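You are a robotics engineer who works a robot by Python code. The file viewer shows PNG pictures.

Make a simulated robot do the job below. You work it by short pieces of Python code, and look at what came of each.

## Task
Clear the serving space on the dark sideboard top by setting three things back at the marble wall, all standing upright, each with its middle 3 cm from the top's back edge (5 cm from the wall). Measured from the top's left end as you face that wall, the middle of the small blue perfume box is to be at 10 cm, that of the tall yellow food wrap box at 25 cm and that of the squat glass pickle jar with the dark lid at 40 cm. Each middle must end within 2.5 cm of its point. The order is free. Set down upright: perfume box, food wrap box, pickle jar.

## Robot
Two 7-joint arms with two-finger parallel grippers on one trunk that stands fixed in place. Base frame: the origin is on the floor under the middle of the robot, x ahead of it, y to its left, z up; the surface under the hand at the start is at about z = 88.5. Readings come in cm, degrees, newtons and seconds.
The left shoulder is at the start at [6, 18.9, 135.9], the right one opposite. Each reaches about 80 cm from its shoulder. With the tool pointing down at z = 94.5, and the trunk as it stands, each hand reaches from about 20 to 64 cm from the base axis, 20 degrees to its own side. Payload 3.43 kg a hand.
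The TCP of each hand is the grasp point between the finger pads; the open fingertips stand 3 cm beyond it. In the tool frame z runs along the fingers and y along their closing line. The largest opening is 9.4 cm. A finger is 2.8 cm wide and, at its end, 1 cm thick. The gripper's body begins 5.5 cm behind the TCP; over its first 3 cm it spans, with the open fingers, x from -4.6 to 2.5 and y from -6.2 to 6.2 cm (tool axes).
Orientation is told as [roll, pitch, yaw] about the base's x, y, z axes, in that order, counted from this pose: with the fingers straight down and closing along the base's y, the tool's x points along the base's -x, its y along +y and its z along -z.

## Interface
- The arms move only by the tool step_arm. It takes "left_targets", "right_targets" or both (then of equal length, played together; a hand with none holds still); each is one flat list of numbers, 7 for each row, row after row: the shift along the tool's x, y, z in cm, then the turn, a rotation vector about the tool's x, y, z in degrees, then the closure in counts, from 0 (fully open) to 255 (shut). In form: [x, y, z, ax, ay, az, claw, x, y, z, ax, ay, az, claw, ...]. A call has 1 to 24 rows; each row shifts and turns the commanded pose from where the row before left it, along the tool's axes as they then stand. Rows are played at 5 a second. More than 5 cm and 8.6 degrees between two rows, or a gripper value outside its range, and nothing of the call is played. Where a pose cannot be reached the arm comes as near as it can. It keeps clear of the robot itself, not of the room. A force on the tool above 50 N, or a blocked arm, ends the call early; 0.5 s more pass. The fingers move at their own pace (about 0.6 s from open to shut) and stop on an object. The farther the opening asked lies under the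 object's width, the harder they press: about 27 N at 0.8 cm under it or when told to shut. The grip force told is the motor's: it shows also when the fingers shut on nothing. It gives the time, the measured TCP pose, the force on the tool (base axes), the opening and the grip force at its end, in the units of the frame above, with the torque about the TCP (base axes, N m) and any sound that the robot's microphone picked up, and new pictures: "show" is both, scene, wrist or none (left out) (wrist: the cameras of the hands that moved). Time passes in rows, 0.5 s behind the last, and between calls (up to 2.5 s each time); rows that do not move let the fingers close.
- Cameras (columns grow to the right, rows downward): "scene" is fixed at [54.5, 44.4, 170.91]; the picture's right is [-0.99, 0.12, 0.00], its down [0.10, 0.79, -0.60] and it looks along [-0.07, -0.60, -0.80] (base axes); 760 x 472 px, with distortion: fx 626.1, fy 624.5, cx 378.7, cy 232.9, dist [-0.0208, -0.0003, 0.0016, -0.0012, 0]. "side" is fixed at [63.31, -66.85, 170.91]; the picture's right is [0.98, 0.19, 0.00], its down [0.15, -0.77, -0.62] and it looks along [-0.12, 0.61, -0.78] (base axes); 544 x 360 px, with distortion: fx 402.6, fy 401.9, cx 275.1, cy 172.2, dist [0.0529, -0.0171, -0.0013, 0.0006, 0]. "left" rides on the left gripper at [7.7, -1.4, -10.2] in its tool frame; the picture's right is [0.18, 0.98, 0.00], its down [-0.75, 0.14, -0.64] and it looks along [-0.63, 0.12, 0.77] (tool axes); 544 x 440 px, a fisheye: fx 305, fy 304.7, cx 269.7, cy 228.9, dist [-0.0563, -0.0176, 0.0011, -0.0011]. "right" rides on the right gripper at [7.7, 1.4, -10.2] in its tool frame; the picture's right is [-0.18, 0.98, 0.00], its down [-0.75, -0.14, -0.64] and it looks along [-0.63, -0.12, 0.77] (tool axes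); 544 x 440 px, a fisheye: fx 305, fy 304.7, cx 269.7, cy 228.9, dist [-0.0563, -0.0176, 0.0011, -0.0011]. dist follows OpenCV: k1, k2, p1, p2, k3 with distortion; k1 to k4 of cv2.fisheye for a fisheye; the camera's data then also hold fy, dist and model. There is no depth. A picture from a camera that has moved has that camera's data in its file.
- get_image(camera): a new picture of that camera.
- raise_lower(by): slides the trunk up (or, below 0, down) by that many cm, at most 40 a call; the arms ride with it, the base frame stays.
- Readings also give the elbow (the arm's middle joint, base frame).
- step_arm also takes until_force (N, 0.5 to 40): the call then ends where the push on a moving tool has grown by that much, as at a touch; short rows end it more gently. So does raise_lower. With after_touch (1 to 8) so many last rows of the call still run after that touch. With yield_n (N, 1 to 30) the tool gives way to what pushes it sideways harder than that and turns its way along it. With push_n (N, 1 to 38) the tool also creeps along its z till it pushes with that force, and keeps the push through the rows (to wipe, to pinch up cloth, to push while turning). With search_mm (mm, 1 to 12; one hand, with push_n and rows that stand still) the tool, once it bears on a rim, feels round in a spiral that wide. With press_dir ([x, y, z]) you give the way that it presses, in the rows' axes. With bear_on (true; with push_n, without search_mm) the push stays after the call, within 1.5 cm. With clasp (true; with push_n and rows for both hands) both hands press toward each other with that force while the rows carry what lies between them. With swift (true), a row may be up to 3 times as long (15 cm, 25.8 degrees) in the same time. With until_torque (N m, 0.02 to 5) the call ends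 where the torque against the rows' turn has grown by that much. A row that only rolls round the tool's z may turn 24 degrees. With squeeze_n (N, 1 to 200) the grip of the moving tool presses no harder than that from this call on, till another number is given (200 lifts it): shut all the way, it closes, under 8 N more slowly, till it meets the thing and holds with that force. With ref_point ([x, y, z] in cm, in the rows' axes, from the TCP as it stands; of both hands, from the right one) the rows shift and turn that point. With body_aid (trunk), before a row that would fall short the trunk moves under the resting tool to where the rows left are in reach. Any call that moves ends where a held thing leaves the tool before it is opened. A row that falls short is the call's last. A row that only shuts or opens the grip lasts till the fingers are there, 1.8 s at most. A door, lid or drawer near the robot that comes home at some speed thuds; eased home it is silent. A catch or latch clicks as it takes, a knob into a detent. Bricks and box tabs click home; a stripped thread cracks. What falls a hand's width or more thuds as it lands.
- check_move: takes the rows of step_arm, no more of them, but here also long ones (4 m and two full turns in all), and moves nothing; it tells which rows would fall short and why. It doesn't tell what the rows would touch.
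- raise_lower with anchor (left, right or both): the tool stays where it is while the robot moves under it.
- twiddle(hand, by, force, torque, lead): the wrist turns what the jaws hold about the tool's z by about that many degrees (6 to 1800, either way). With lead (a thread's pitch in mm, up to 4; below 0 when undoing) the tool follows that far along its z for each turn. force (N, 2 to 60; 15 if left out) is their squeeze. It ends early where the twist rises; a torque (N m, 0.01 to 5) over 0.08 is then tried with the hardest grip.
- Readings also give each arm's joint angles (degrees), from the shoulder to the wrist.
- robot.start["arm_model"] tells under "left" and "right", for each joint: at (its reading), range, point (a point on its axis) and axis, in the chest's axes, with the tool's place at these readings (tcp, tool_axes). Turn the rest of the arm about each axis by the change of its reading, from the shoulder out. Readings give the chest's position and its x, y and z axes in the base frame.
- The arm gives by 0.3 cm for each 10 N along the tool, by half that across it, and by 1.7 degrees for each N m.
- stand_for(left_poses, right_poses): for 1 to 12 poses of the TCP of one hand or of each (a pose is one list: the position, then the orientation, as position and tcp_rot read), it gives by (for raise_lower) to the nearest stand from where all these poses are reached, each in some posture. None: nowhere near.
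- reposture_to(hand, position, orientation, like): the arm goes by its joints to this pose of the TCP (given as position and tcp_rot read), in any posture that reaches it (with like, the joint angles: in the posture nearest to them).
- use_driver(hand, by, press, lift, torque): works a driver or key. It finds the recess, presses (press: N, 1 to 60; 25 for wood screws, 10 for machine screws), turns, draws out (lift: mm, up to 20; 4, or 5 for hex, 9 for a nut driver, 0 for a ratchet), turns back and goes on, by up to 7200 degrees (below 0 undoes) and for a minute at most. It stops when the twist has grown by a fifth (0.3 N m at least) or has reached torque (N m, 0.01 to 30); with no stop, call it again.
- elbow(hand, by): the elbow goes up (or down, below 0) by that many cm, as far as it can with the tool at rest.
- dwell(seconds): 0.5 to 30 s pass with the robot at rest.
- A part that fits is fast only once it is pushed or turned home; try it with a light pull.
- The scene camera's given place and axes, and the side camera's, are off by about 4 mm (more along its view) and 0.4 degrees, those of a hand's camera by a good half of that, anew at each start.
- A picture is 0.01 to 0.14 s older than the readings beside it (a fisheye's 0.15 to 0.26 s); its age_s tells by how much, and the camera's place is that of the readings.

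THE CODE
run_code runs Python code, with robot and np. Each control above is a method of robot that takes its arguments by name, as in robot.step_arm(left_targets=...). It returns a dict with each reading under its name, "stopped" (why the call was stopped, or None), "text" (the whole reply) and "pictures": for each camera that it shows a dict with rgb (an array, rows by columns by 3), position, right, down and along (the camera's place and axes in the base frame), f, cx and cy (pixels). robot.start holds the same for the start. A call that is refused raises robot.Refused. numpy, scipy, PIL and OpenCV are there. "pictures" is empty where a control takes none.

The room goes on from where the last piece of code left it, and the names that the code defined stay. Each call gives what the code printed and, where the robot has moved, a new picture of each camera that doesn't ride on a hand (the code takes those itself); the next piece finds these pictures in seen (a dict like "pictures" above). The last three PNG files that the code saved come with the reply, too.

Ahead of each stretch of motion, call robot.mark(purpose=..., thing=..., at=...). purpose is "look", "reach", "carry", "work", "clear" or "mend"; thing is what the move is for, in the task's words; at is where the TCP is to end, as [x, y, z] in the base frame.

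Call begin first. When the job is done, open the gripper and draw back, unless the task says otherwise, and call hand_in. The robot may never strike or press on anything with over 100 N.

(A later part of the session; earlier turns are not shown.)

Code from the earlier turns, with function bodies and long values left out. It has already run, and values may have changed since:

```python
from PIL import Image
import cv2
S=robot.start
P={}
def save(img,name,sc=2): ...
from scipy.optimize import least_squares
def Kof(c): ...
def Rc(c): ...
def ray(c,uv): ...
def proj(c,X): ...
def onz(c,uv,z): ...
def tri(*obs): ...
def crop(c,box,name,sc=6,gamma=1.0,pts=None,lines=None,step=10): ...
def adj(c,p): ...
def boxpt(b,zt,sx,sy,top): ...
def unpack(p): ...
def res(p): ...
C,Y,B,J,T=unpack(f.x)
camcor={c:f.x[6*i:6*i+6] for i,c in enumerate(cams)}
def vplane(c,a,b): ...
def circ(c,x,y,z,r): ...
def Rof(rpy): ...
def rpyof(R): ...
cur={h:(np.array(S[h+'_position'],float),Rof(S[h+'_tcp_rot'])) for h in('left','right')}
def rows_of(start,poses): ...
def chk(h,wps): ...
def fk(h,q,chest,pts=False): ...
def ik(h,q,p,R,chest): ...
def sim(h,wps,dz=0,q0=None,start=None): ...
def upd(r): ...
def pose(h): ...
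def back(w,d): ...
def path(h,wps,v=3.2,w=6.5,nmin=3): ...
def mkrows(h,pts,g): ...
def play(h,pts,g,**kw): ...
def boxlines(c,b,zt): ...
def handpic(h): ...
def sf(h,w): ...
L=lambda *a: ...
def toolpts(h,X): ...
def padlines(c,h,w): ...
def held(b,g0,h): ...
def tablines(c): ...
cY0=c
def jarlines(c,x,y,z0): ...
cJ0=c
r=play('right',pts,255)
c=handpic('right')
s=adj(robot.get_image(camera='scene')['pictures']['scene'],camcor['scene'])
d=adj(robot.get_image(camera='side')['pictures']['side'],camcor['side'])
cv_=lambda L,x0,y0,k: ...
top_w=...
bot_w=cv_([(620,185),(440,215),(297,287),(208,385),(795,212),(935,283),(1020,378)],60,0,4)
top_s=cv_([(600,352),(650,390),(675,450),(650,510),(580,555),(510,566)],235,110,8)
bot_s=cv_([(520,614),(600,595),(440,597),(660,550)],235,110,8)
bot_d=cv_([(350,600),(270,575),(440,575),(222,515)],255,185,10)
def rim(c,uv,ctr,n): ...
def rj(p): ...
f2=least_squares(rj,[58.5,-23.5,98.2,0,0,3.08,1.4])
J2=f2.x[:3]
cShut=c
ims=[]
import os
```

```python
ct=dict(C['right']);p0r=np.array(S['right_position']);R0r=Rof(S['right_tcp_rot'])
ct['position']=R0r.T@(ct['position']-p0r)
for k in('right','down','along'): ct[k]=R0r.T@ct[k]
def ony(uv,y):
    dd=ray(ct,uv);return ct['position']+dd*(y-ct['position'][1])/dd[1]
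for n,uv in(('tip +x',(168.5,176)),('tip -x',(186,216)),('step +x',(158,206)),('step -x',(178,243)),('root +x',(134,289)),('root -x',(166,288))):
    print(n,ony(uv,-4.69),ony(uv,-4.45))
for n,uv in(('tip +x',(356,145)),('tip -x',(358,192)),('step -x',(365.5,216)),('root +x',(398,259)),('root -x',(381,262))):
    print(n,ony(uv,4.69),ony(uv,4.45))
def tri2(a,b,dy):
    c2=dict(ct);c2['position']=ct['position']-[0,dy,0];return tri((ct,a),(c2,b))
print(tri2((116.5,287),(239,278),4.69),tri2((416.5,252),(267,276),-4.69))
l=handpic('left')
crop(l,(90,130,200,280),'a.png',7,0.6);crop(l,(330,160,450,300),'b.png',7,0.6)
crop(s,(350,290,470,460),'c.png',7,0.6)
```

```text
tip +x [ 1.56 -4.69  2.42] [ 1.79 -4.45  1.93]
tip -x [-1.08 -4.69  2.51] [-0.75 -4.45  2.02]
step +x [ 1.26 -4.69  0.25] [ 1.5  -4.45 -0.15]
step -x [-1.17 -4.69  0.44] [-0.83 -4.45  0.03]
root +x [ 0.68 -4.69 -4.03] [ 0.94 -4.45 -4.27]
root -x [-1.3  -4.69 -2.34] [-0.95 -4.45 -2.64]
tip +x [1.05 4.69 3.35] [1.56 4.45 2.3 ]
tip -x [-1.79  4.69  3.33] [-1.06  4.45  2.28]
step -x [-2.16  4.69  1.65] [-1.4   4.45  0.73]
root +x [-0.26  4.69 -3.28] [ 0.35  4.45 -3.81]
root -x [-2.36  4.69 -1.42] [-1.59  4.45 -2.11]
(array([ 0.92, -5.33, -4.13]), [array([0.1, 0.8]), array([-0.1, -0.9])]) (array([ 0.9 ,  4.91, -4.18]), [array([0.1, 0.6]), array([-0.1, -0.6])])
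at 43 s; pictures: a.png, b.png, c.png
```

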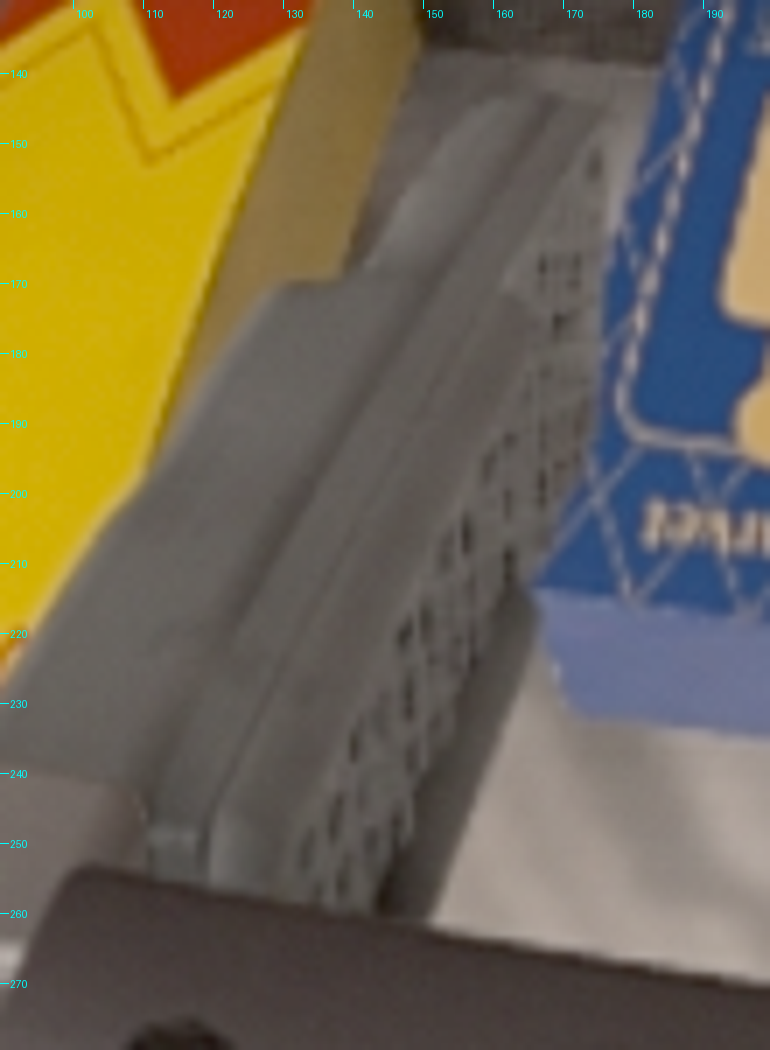

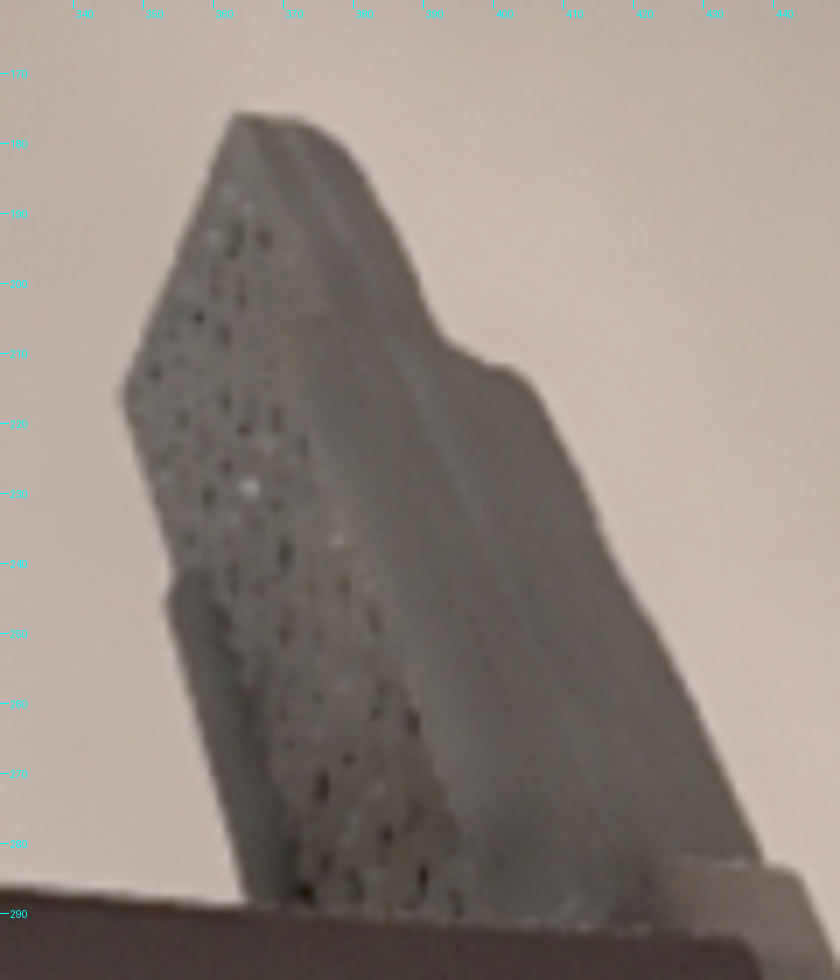

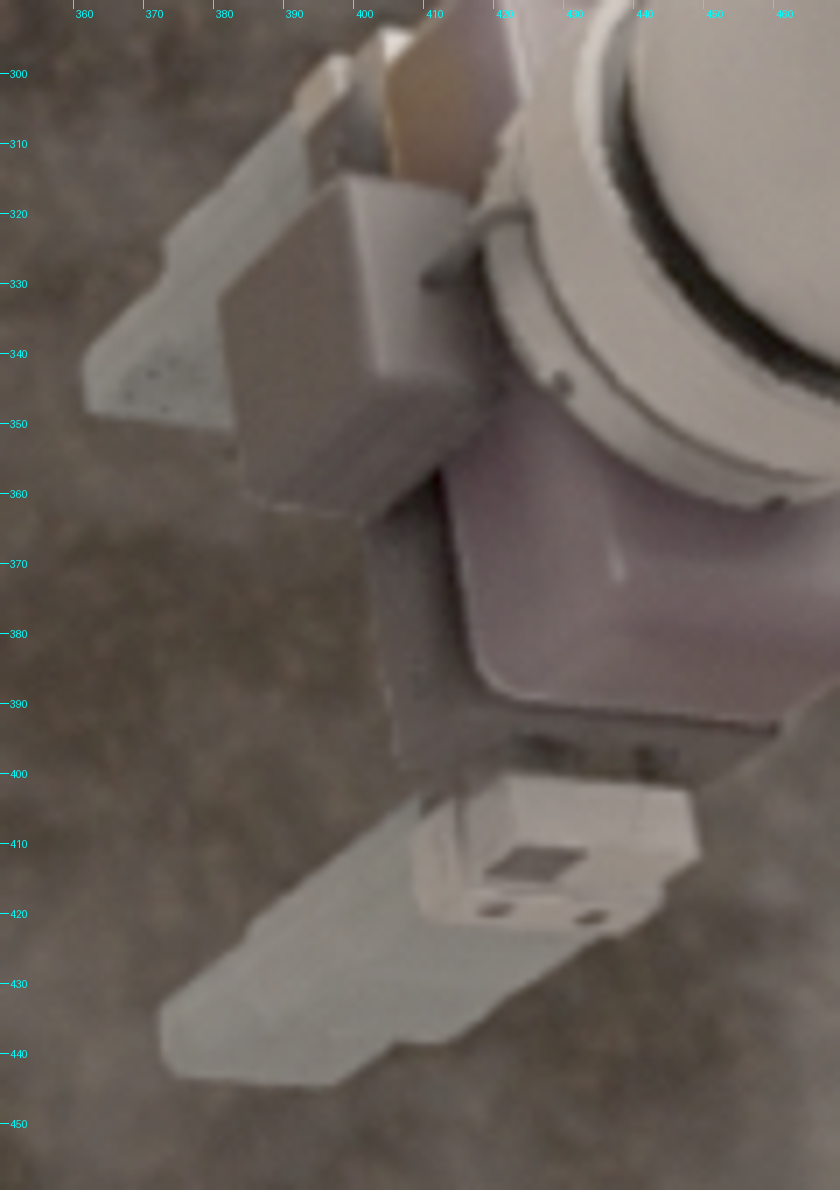

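```python
gJ=np.array([J2[0]-0.8,J2[1]+0.2,96.45,0,-30,0])
robot.mark(purpose='mend',thing='squat glass pickle jar',at=[float(v) for v in gJ[:3]])
a=pose('right');a1=a+[0.25,0,0,0,0,0];a1[1]=gJ[1]
pts=[a1,a1,a1]+[a1+(gJ-a1)*k for k in(0.06,0.22,0.45,0.68,0.87,0.97,1,1,1,1,1)]
g=[0]*(len(pts)-3)+[255]*3
r=play('right',np.array(pts[:2]),0,squeeze_n=40)
assert r['right_grip_width']>9.0
pts=np.array(pts[3:]);g=g[3:]
r=play('right',pts,g)
c=handpic('right');cJ1=c
crop(c,(0,0,544,440),'a.png',2,0.5,lines=jarlines(c,J2[0],J2[1],T[3]+0.2),step=40)
```

```text
2 rows; stopped: None
t: 44.2
right_position: [64.29, -23.94, 97.41]
right_tcp_rot: [-0.1, -30.4, 0.0]
right_wrist_force: [0.8, -0.3, 0.6]
right_moment: [0.01, 0.01, 0.01]
right_grip_width: 9.42
right_grasp_force: 0.0
right_joint angles: [5.9, 52.2, 9.4, 79.0, 17.6, 9.6, -22.4]
right_elbow: [34.27, -21.69, 134.04]
right joints allow a turn about the tool's z of: [200.0, -150.0]
trunk travel left (down, up): [-77.0, 22.0]
chest position: [0.32, -0.1, 119.84]
11 rows; stopped: None
t: 46.9
right_position: [57.92, -23.72, 96.42]
right_tcp_rot: [0.0, -29.9, -0.1]
right_wrist_force: [1.9, -0.2, 1.8]
right_mean force: [0.53, -0.44, 0.79]
right_moment: [0.04, 0.01, 0.02]
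right_grip_width: 7.06
right_grasp_force: 27.3
right_joint angles: [6.7, 29.5, 43.2, 73.9, 43.4, 4.8, -49.0]
right_elbow: [30.14, -21.83, 134.7]
right joints allow a turn about the tool's z of: [320.0, -150.0]
trunk travel left (down, up): [-77.0, 22.0]
chest position: [0.3, -0.1, 119.85]
at 47 s; pictures: scene, side, a.png
```

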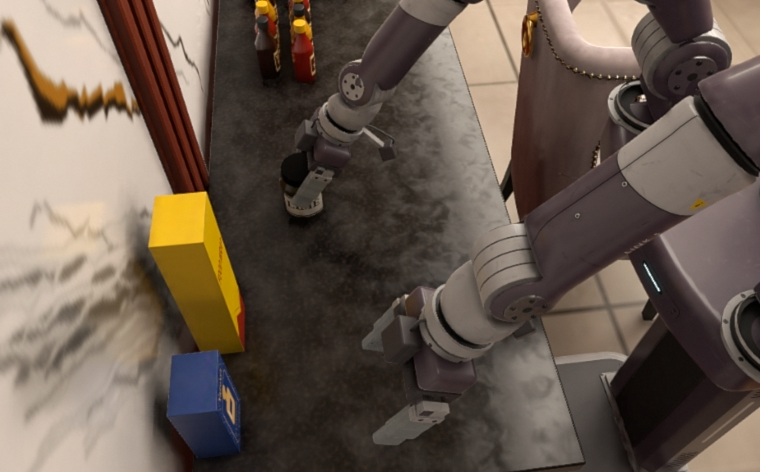

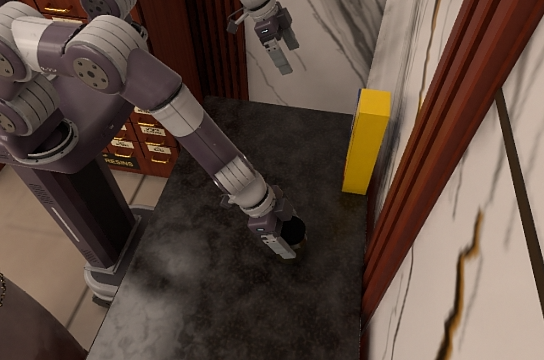

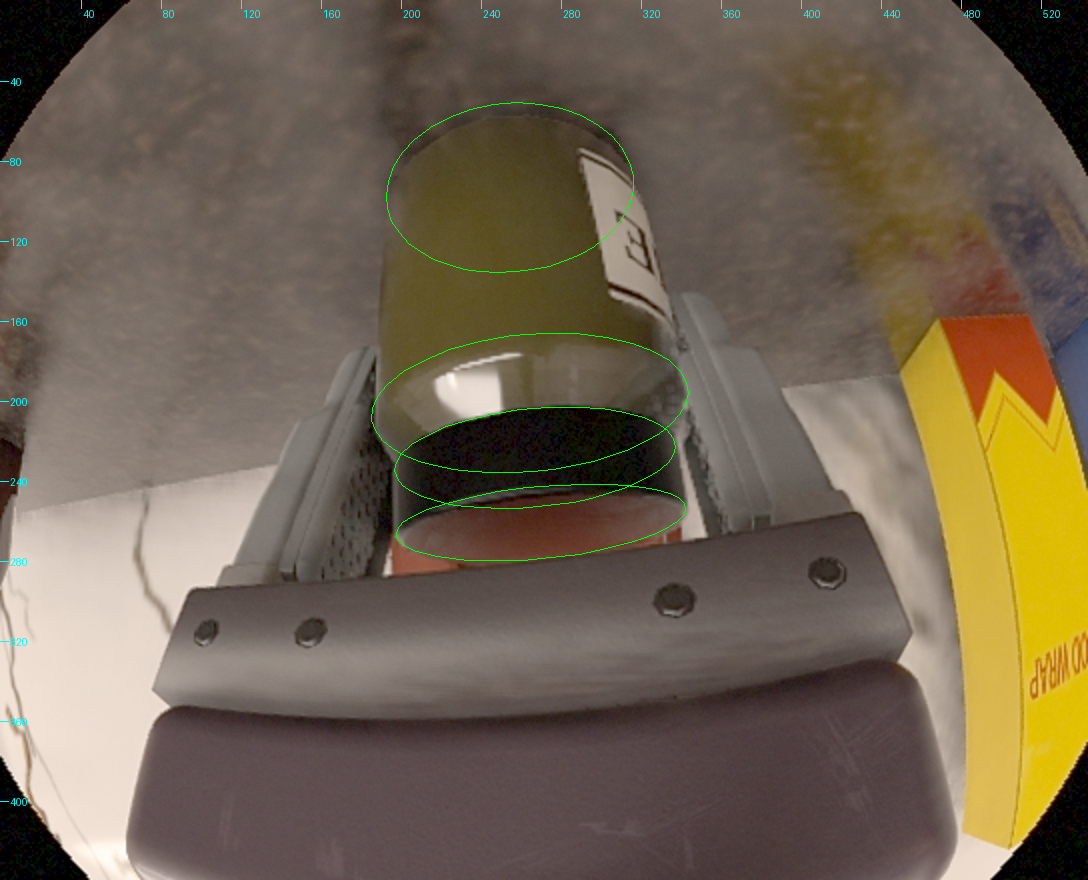

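```python
holdJ=pose('right');offJ=J2[0]-holdJ[0]
pJ=np.array([71.9-offJ,-16.45,holdJ[2],0,holdJ[4],0])
robot.mark(purpose='carry',thing='squat glass pickle jar',at=[float(v) for v in pJ[:3]])
pts=np.array([holdJ+[0,0,z,0,0,0] for z in(0.15,0.4,0.7,0.7,0.7,0.7)])
r=play('right',pts,255)
c=handpic('right');cJ2=c
def pair(a,b,box=(150,40,390,300)):
    x0,y0,x1,y1=box
    im=np.hstack([a['rgb'][y0:y1,x0:x1],b['rgb'][y0:y1,x0:x1]])
    save(((im/255.)**.5*255).astype(np.uint8),'a.png',3)
    g=lambda c:cv2.cvtColor(c['rgb'],cv2.COLOR_RGB2GRAY).astype(np.float32)[80:160,285:335]
    print('label shift px',cv2.phaseCorrelate(g(a),g(b),cv2.createHanningWindow((50,80),cv2.CV_32F)))
pair(cJ1,cJ2)
```

```text
6 rows; stopped: None
t: 48.2
right_position: [57.86, -23.74, 97.04]
right_tcp_rot: [0.0, -29.7, -0.1]
right_wrist_force: [-0.3, -0.2, -4.1]
right_mean force: [-0.14, 0.14, -4.02]
right_moment: [-0.02, 0.03, 0.03]
right_grip_width: 7.06
right_grasp_force: 26.9
right_joint angles: [6.6, 29.7, 41.1, 75.9, 42.5, 4.9, -48.0]
right_elbow: [29.6, -21.77, 135.67]
right joints allow a turn about the tool's z of: [310.0, -150.0]
trunk travel left (down, up): [-77.0, 22.0]
chest position: [0.35, -0.12, 119.84]
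label shift px ((0.016890968505990145, -0.0398387866461789), 0.9705551197528839)
at 48 s; pictures: scene, side, a.png
```

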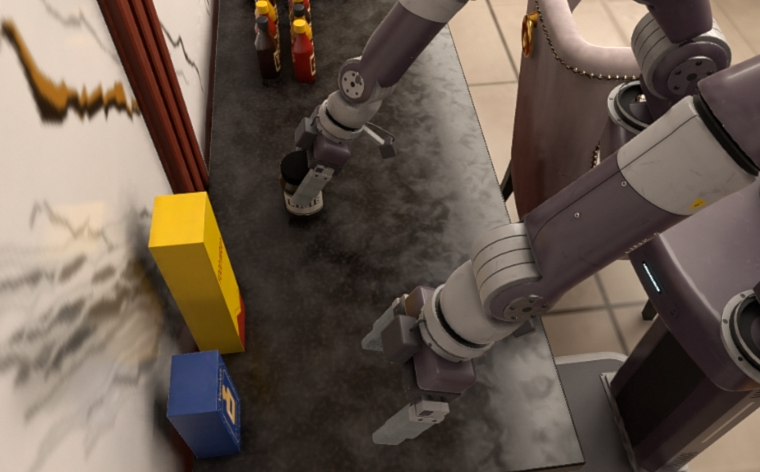

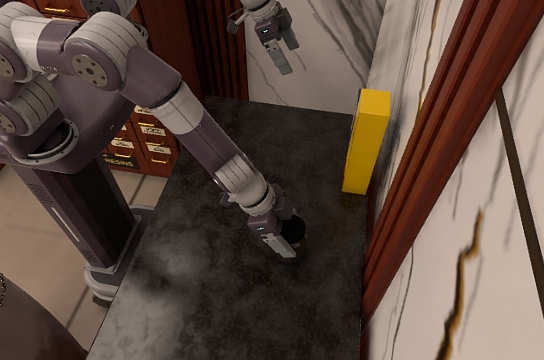

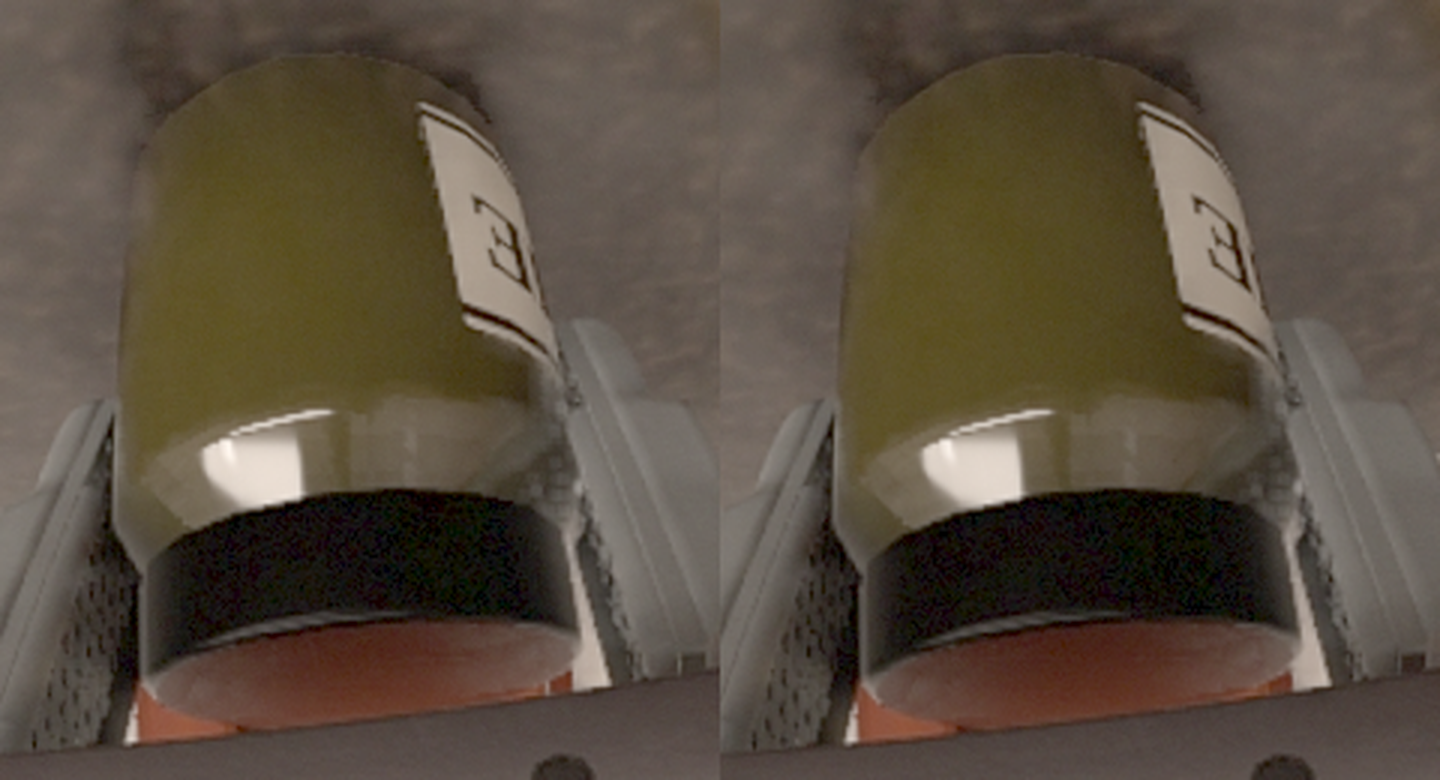

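```python
pts=path('right',[[60,-22.4,holdJ[2]+1.5,0,holdJ[4],0],[68.5,-17.2,holdJ[2]+1.5,0,holdJ[4],0],pJ+[0,0,0.8,0,0,0]],v=1.6)
r=play('right',pts,255)
c=handpic('right');pair(cJ1,c)
p=cur['right'][0]
crop(c,(0,0,544,440),'b.png',2,0.5,lines=jarlines(c,p[0]+offJ,p[1]-0.2,T[3]+0.2+p[2]-holdJ[2])+tablines(c)[:1],step=40)
```

```text
13 rows; stopped: None
t: 51.2
right_position: [71.25, -16.36, 97.28]
right_tcp_rot: [-0.1, -30.1, 0.0]
right_wrist_force: [0.1, 0.3, -3.6]
right_moment: [-0.01, 0.05, 0.0]
right_grip_width: 7.06
right_grasp_force: 26.8
right_joint angles: [-2.7, 71.2, -6.5, 61.8, -3.5, 23.3, 5.6]
right_elbow: [36.96, -17.55, 128.59]
right joints allow a turn about the tool's z of: [160.0, -170.0]
trunk travel left (down, up): [-77.0, 22.0]
chest position: [0.33, 0.01, 119.87]
label shift px ((-0.06479668623101631, -0.1725720675323288), 0.9905883785486221)
at 51 s; pictures: scene, side, a.png, b.png
```

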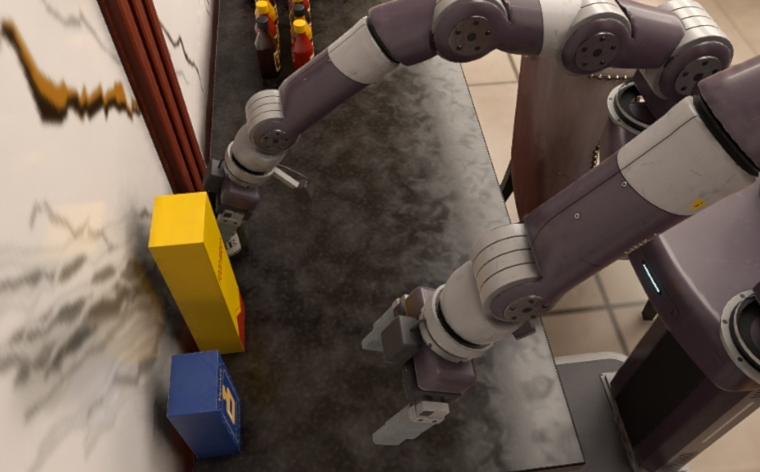

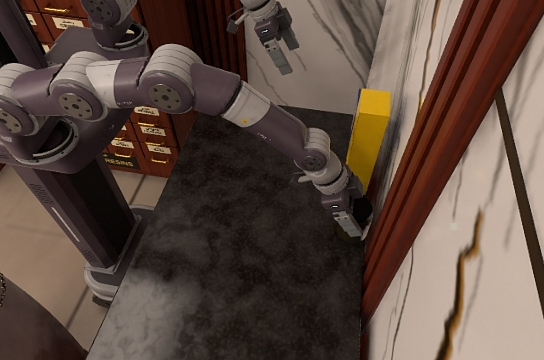

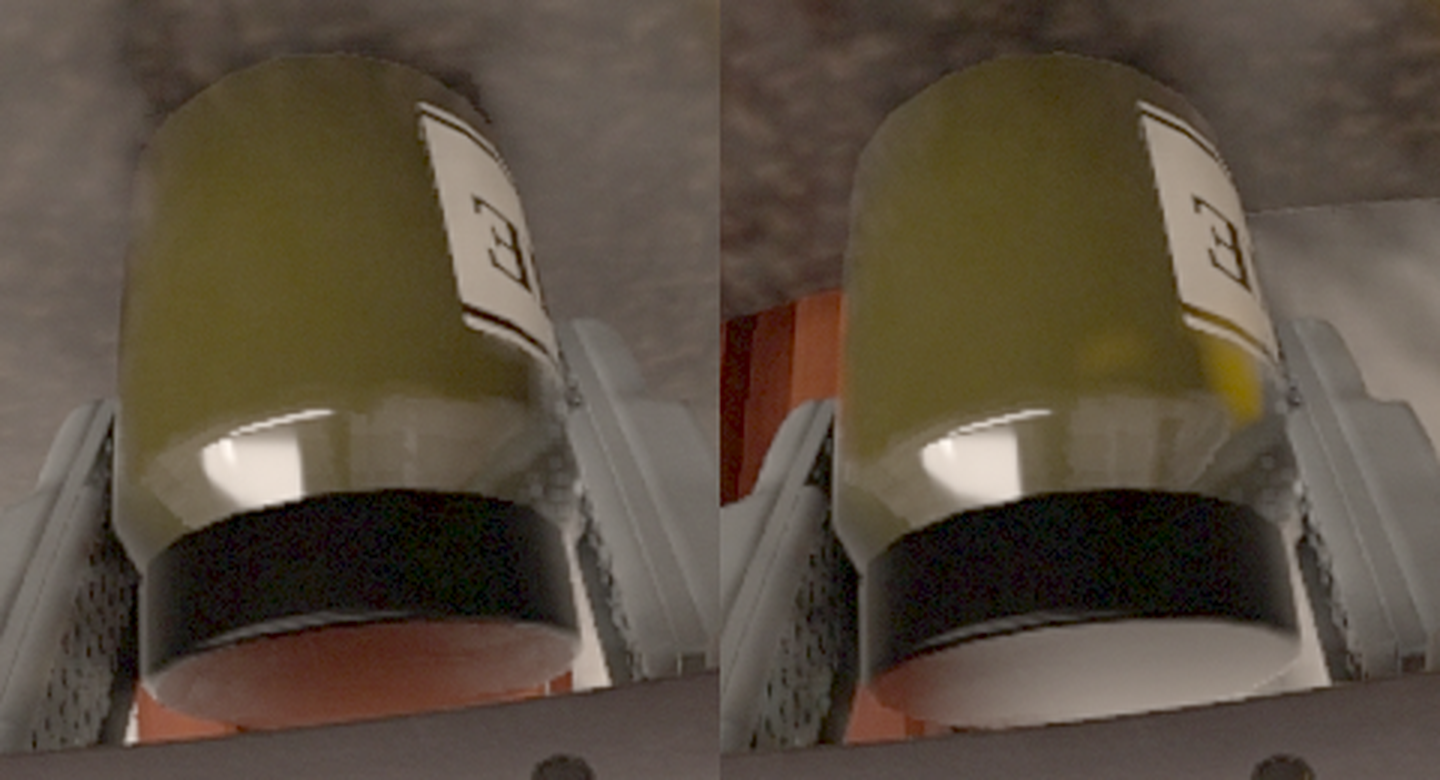

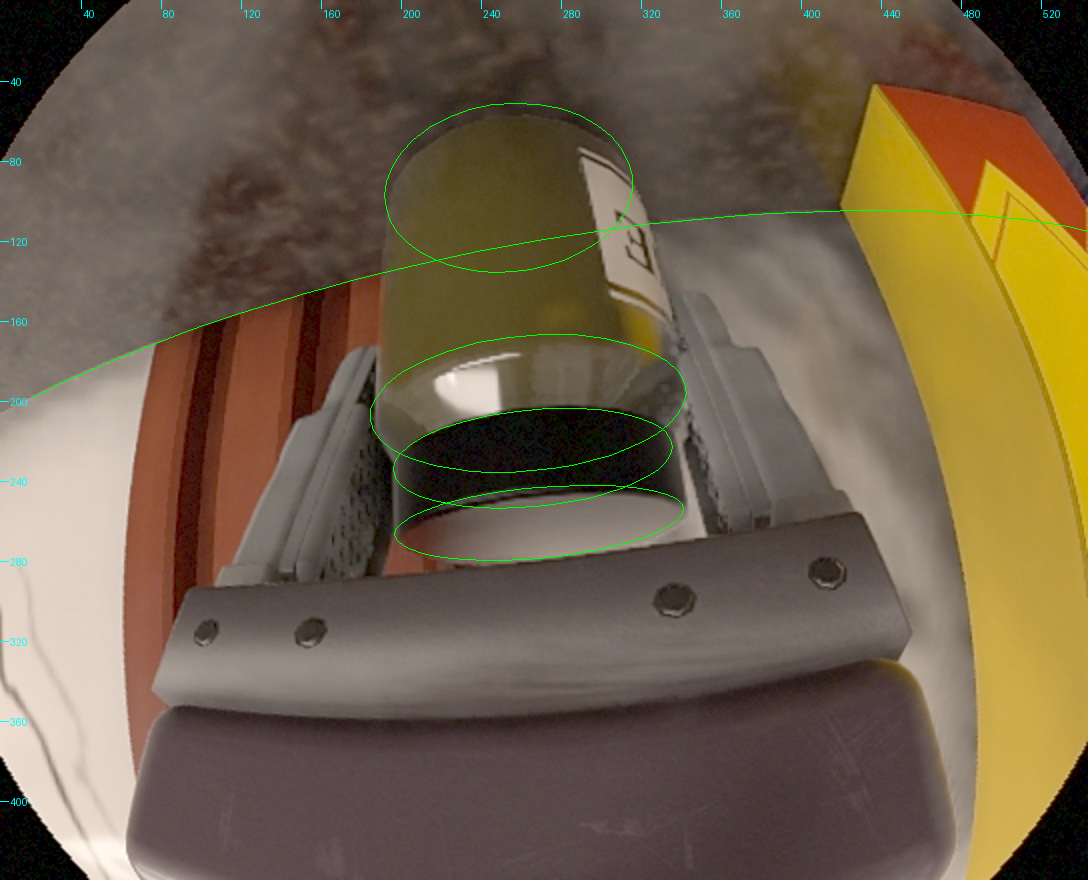

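```python
a=pose('right')
pts=np.array([a+[0,0,z,0,0,0] for z in(-0.25,-0.5,-0.7,-0.85,-0.97,-1.05)])
r=play('right',pts,255,until_force=7)
```

```text
6 rows; stopped: None
t: 52.6
right_position: [71.05, -16.36, 96.46]
right_tcp_rot: [-0.1, -29.8, 0.0]
right_wrist_force: [-0.2, -0.2, -0.9]
right_moment: [0.02, 0.15, 0.03]
right_grip_width: 7.06
right_grasp_force: 27.2
right_joint angles: [-2.6, 72.3, -6.3, 61.0, -3.4, 23.0, 5.4]
right_elbow: [37.02, -17.52, 128.04]
right joints allow a turn about the tool's z of: [160.0, -180.0]
trunk travel left (down, up): [-77.0, 22.0]
chest position: [0.28, 0.02, 119.88]
at 53 s; pictures: scene, side
```

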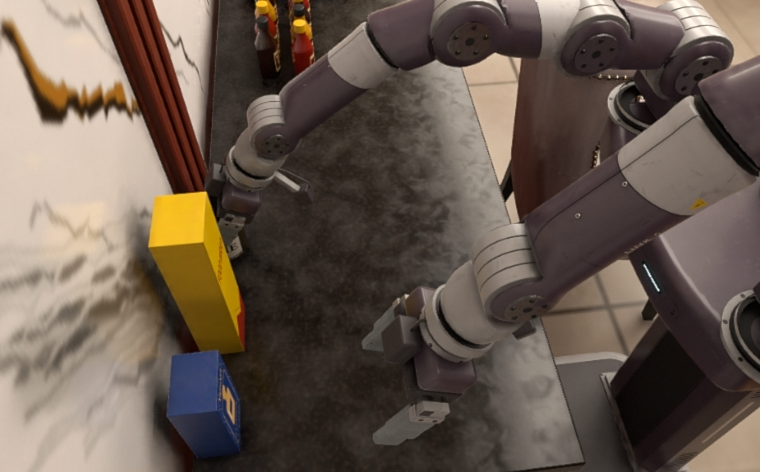

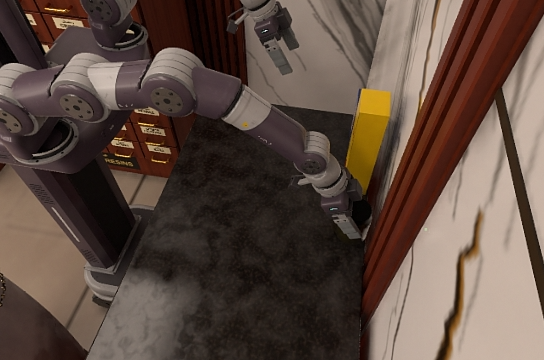

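```python
restR=np.array([53,-18.5,109,0,-24,0.])
robot.mark(purpose='clear',thing='squat glass pickle jar',at=[float(v) for v in restR[:3]])
a=pose('right')
r=play('right',np.array([a]),0)
assert r['right_grip_width']>9.1
a=pose('right')
r=play('right',path('right',[a+[-6,0,5.5,0,0,0],restR],v=3.2),0)
c=handpic('right');l=handpic('left')
s=adj(robot.get_image(camera='scene')['pictures']['scene'],camcor['scene']);d=adj(robot.get_image(camera='side')['pictures']['side'],camcor['side'])
crop(s,(130,170,290,472),'a.png',4,0.6)
crop(d,(310,70,420,260),'b.png',6,0.55)
crop(c,(160,20,480,280),'c.png',4,0.5,lines=jarlines(c,71.75,-16.5,T[3]+0.2)+tablines(c)[:1],step=20)
```

```text
1 rows; stopped: None
t: 53.3
right_position: [71.26, -16.47, 96.28]
right_tcp_rot: [0.0, -30.1, 0.0]
right_wrist_force: [-0.7, -0.7, -0.3]
right_mean force: [-0.16, -0.32, -0.17]
right_moment: [0.0, 0.0, 0.01]
right_grip_width: 9.31
right_grasp_force: 0.0
right_joint angles: [-2.6, 72.5, -6.2, 61.0, -3.4, 22.4, 5.4]
right_elbow: [37.18, -17.38, 127.48]
right joints allow a turn about the tool's z of: [160.0, -180.0]
trunk travel left (down, up): [-77.0, 22.0]
chest position: [0.28, 0.03, 119.87]
10 rows; stopped: None
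t: 55.8
right_position: [53.06, -18.44, 108.81]
right_tcp_rot: [0.2, -24.0, -0.1]
right_wrist_force: [0.2, 0.2, 0.3]
right_moment: [-0.02, 0.02, 0.01]
right_grip_width: 9.31
right_grasp_force: 0.1
right_joint angles: [-0.5, 27.6, 2.1, 109.7, -0.1, 16.6, 0.5]
right_elbow: [24.32, -18.71, 145.92]
right joints allow a turn about the tool's z of: [170.0, -170.0]
trunk travel left (down, up): [-77.0, 22.0]
chest position: [0.24, -0.01, 119.83]
at 56 s; pictures: scene, side, a.png, b.png, c.png
```

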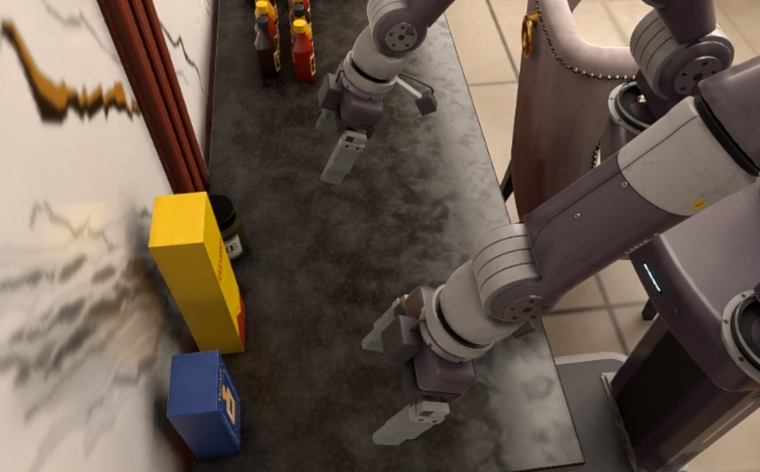

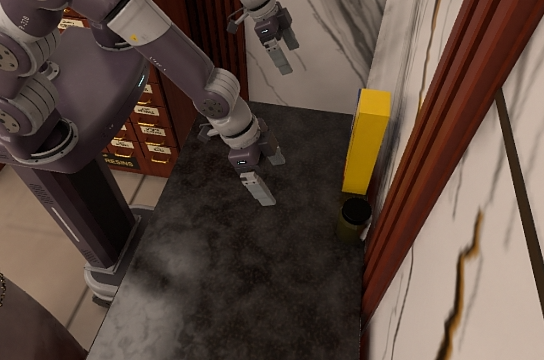

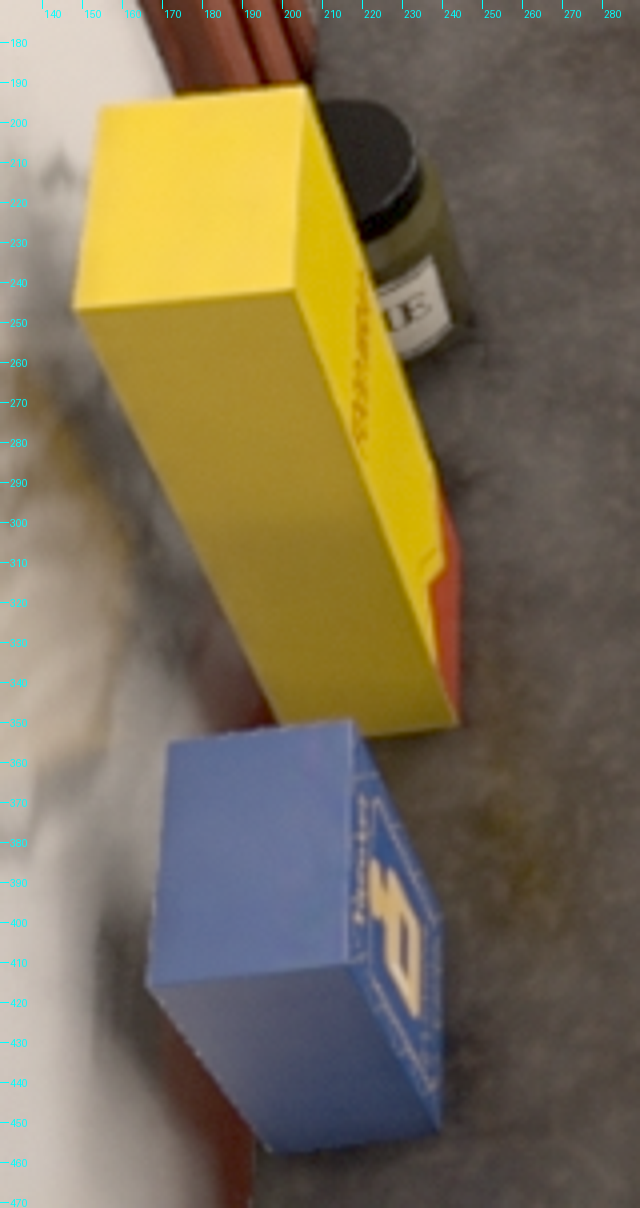

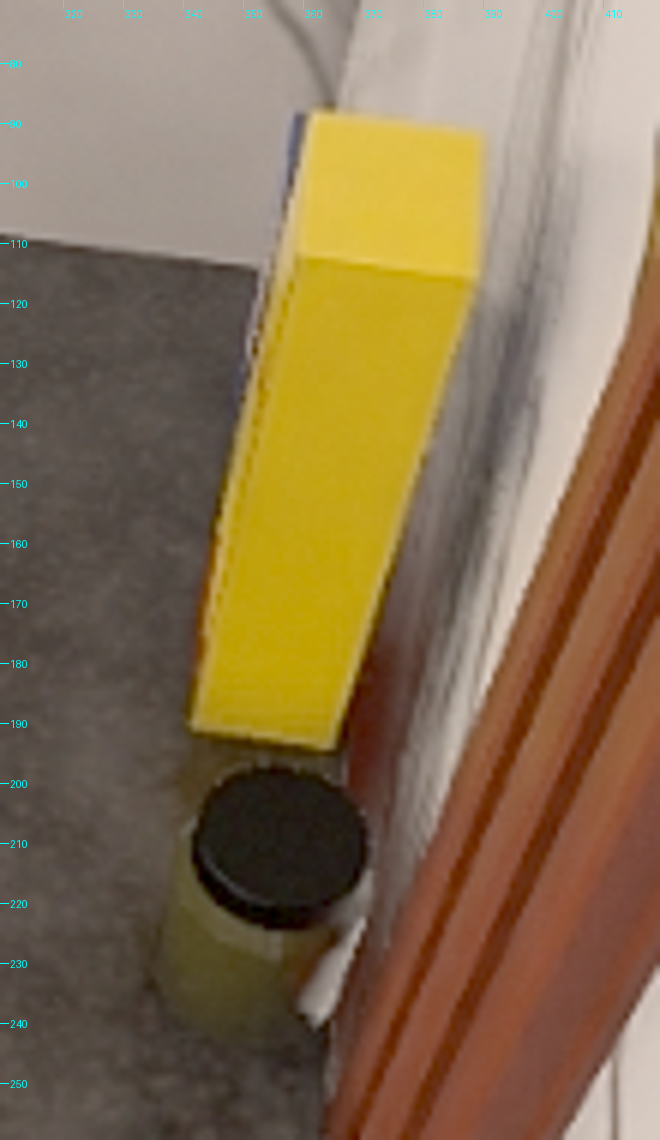

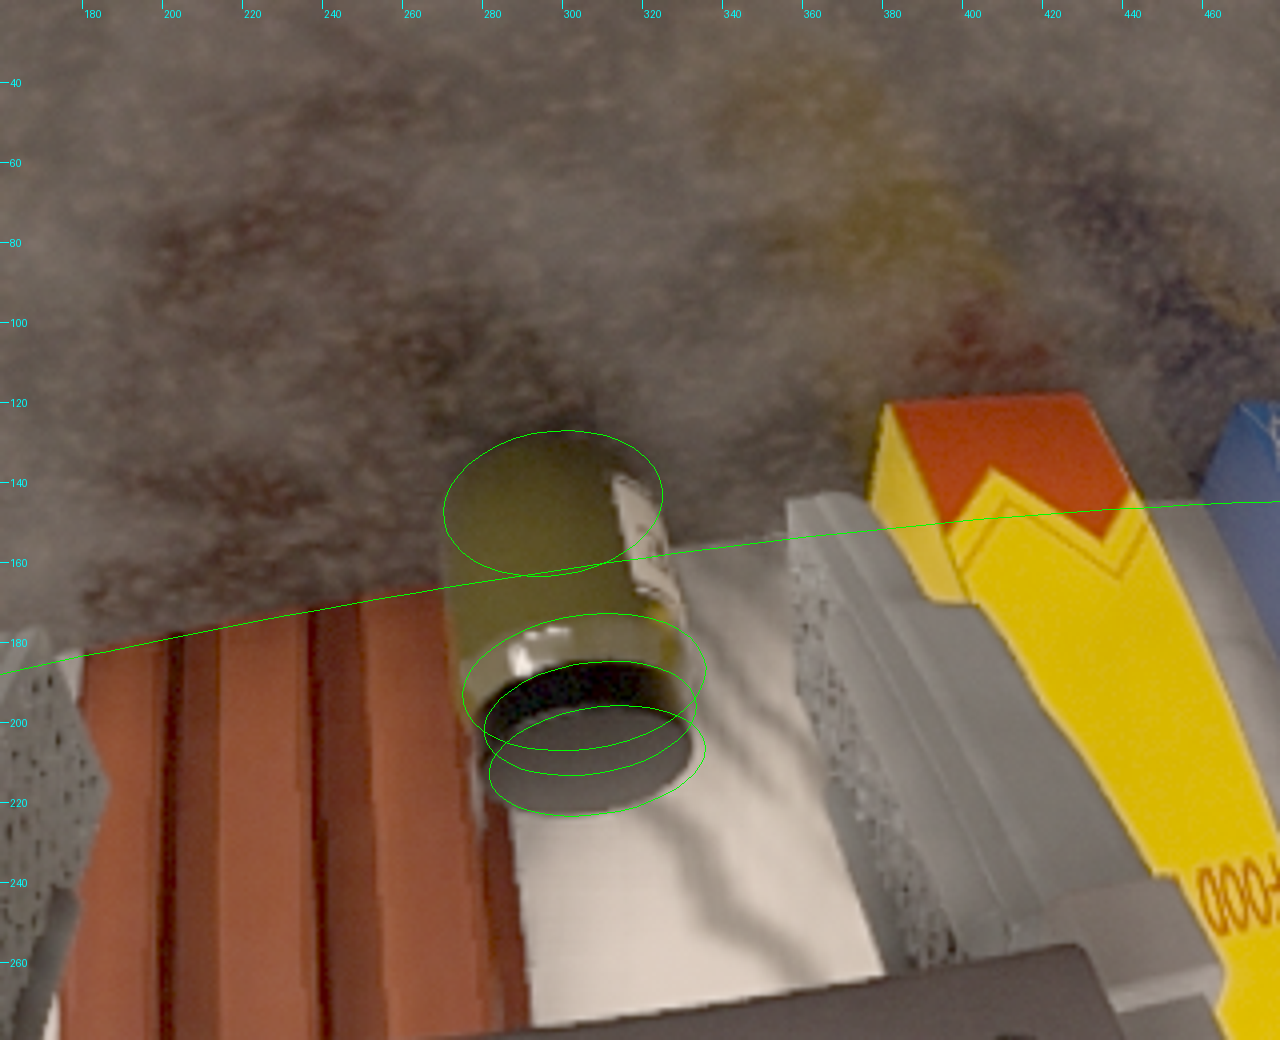

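```python
b=onz(s,cv_([(168,742),(353,719),(347,962),(146,986)],130,170,4),T[3]+B[5]).mean(0)
y=onz(s,cv_([(100,106),(306,84),(295,289),(73,309)],130,170,4),T[3]+Y[5]).mean(0)
y2=onz(d,cv_([(308,109),(486,130),(481,279),(296,255)],310,70,6),T[3]+Y[5]).mean(0)
j,e=tri((d,cv_([(282,838)],310,70,6)[0]),(c,cv_([(587,760)],160,20,4)[0]))
for n,p,t in(('perfume',b,10),('wrap',y,25),('wrap side',y2,25),('jar',j,40)):
    print(n,p,'from left %.1f, from back %.1f, miss %.1f'%(T[2]-p[1],T[1]-p[0],np.hypot(T[2]-p[1]-t,T[1]-p[0]-3)))
save(np.hstack([P['scene']['rgb'][0:95,235:330],s['rgb'][0:95,235:330]]),'a.png',5)
```

```text
perfume [ 72.08  13.13 103.43] from left 10.3, from back 3.2, miss 0.4
wrap [ 71.78  -1.41 115.37] from left 24.9, from back 3.5, miss 0.6
wrap side [ 71.84  -1.45 115.37] from left 24.9, from back 3.5, miss 0.5
jar [ 71.82 -16.71  98.16] from left 40.2, from back 3.5, miss 0.5
at 56 s; pictures: a.png
```

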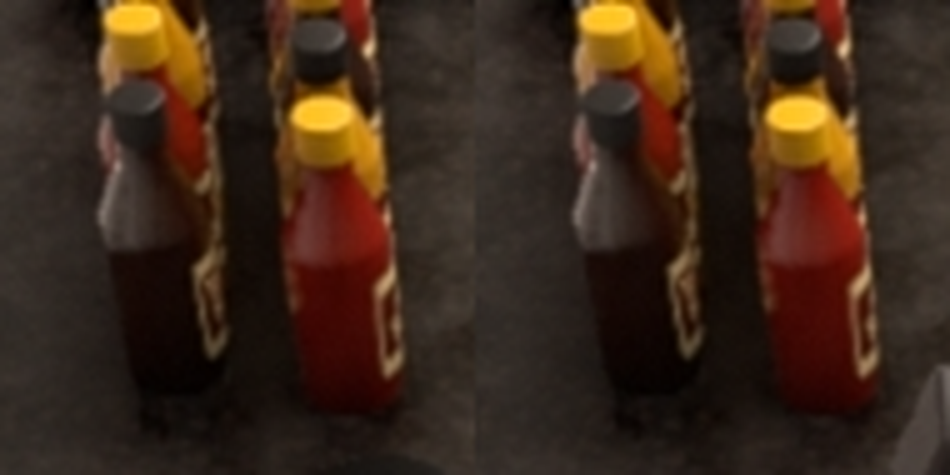

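Request:
hand_in()

```text
Handed in.
```

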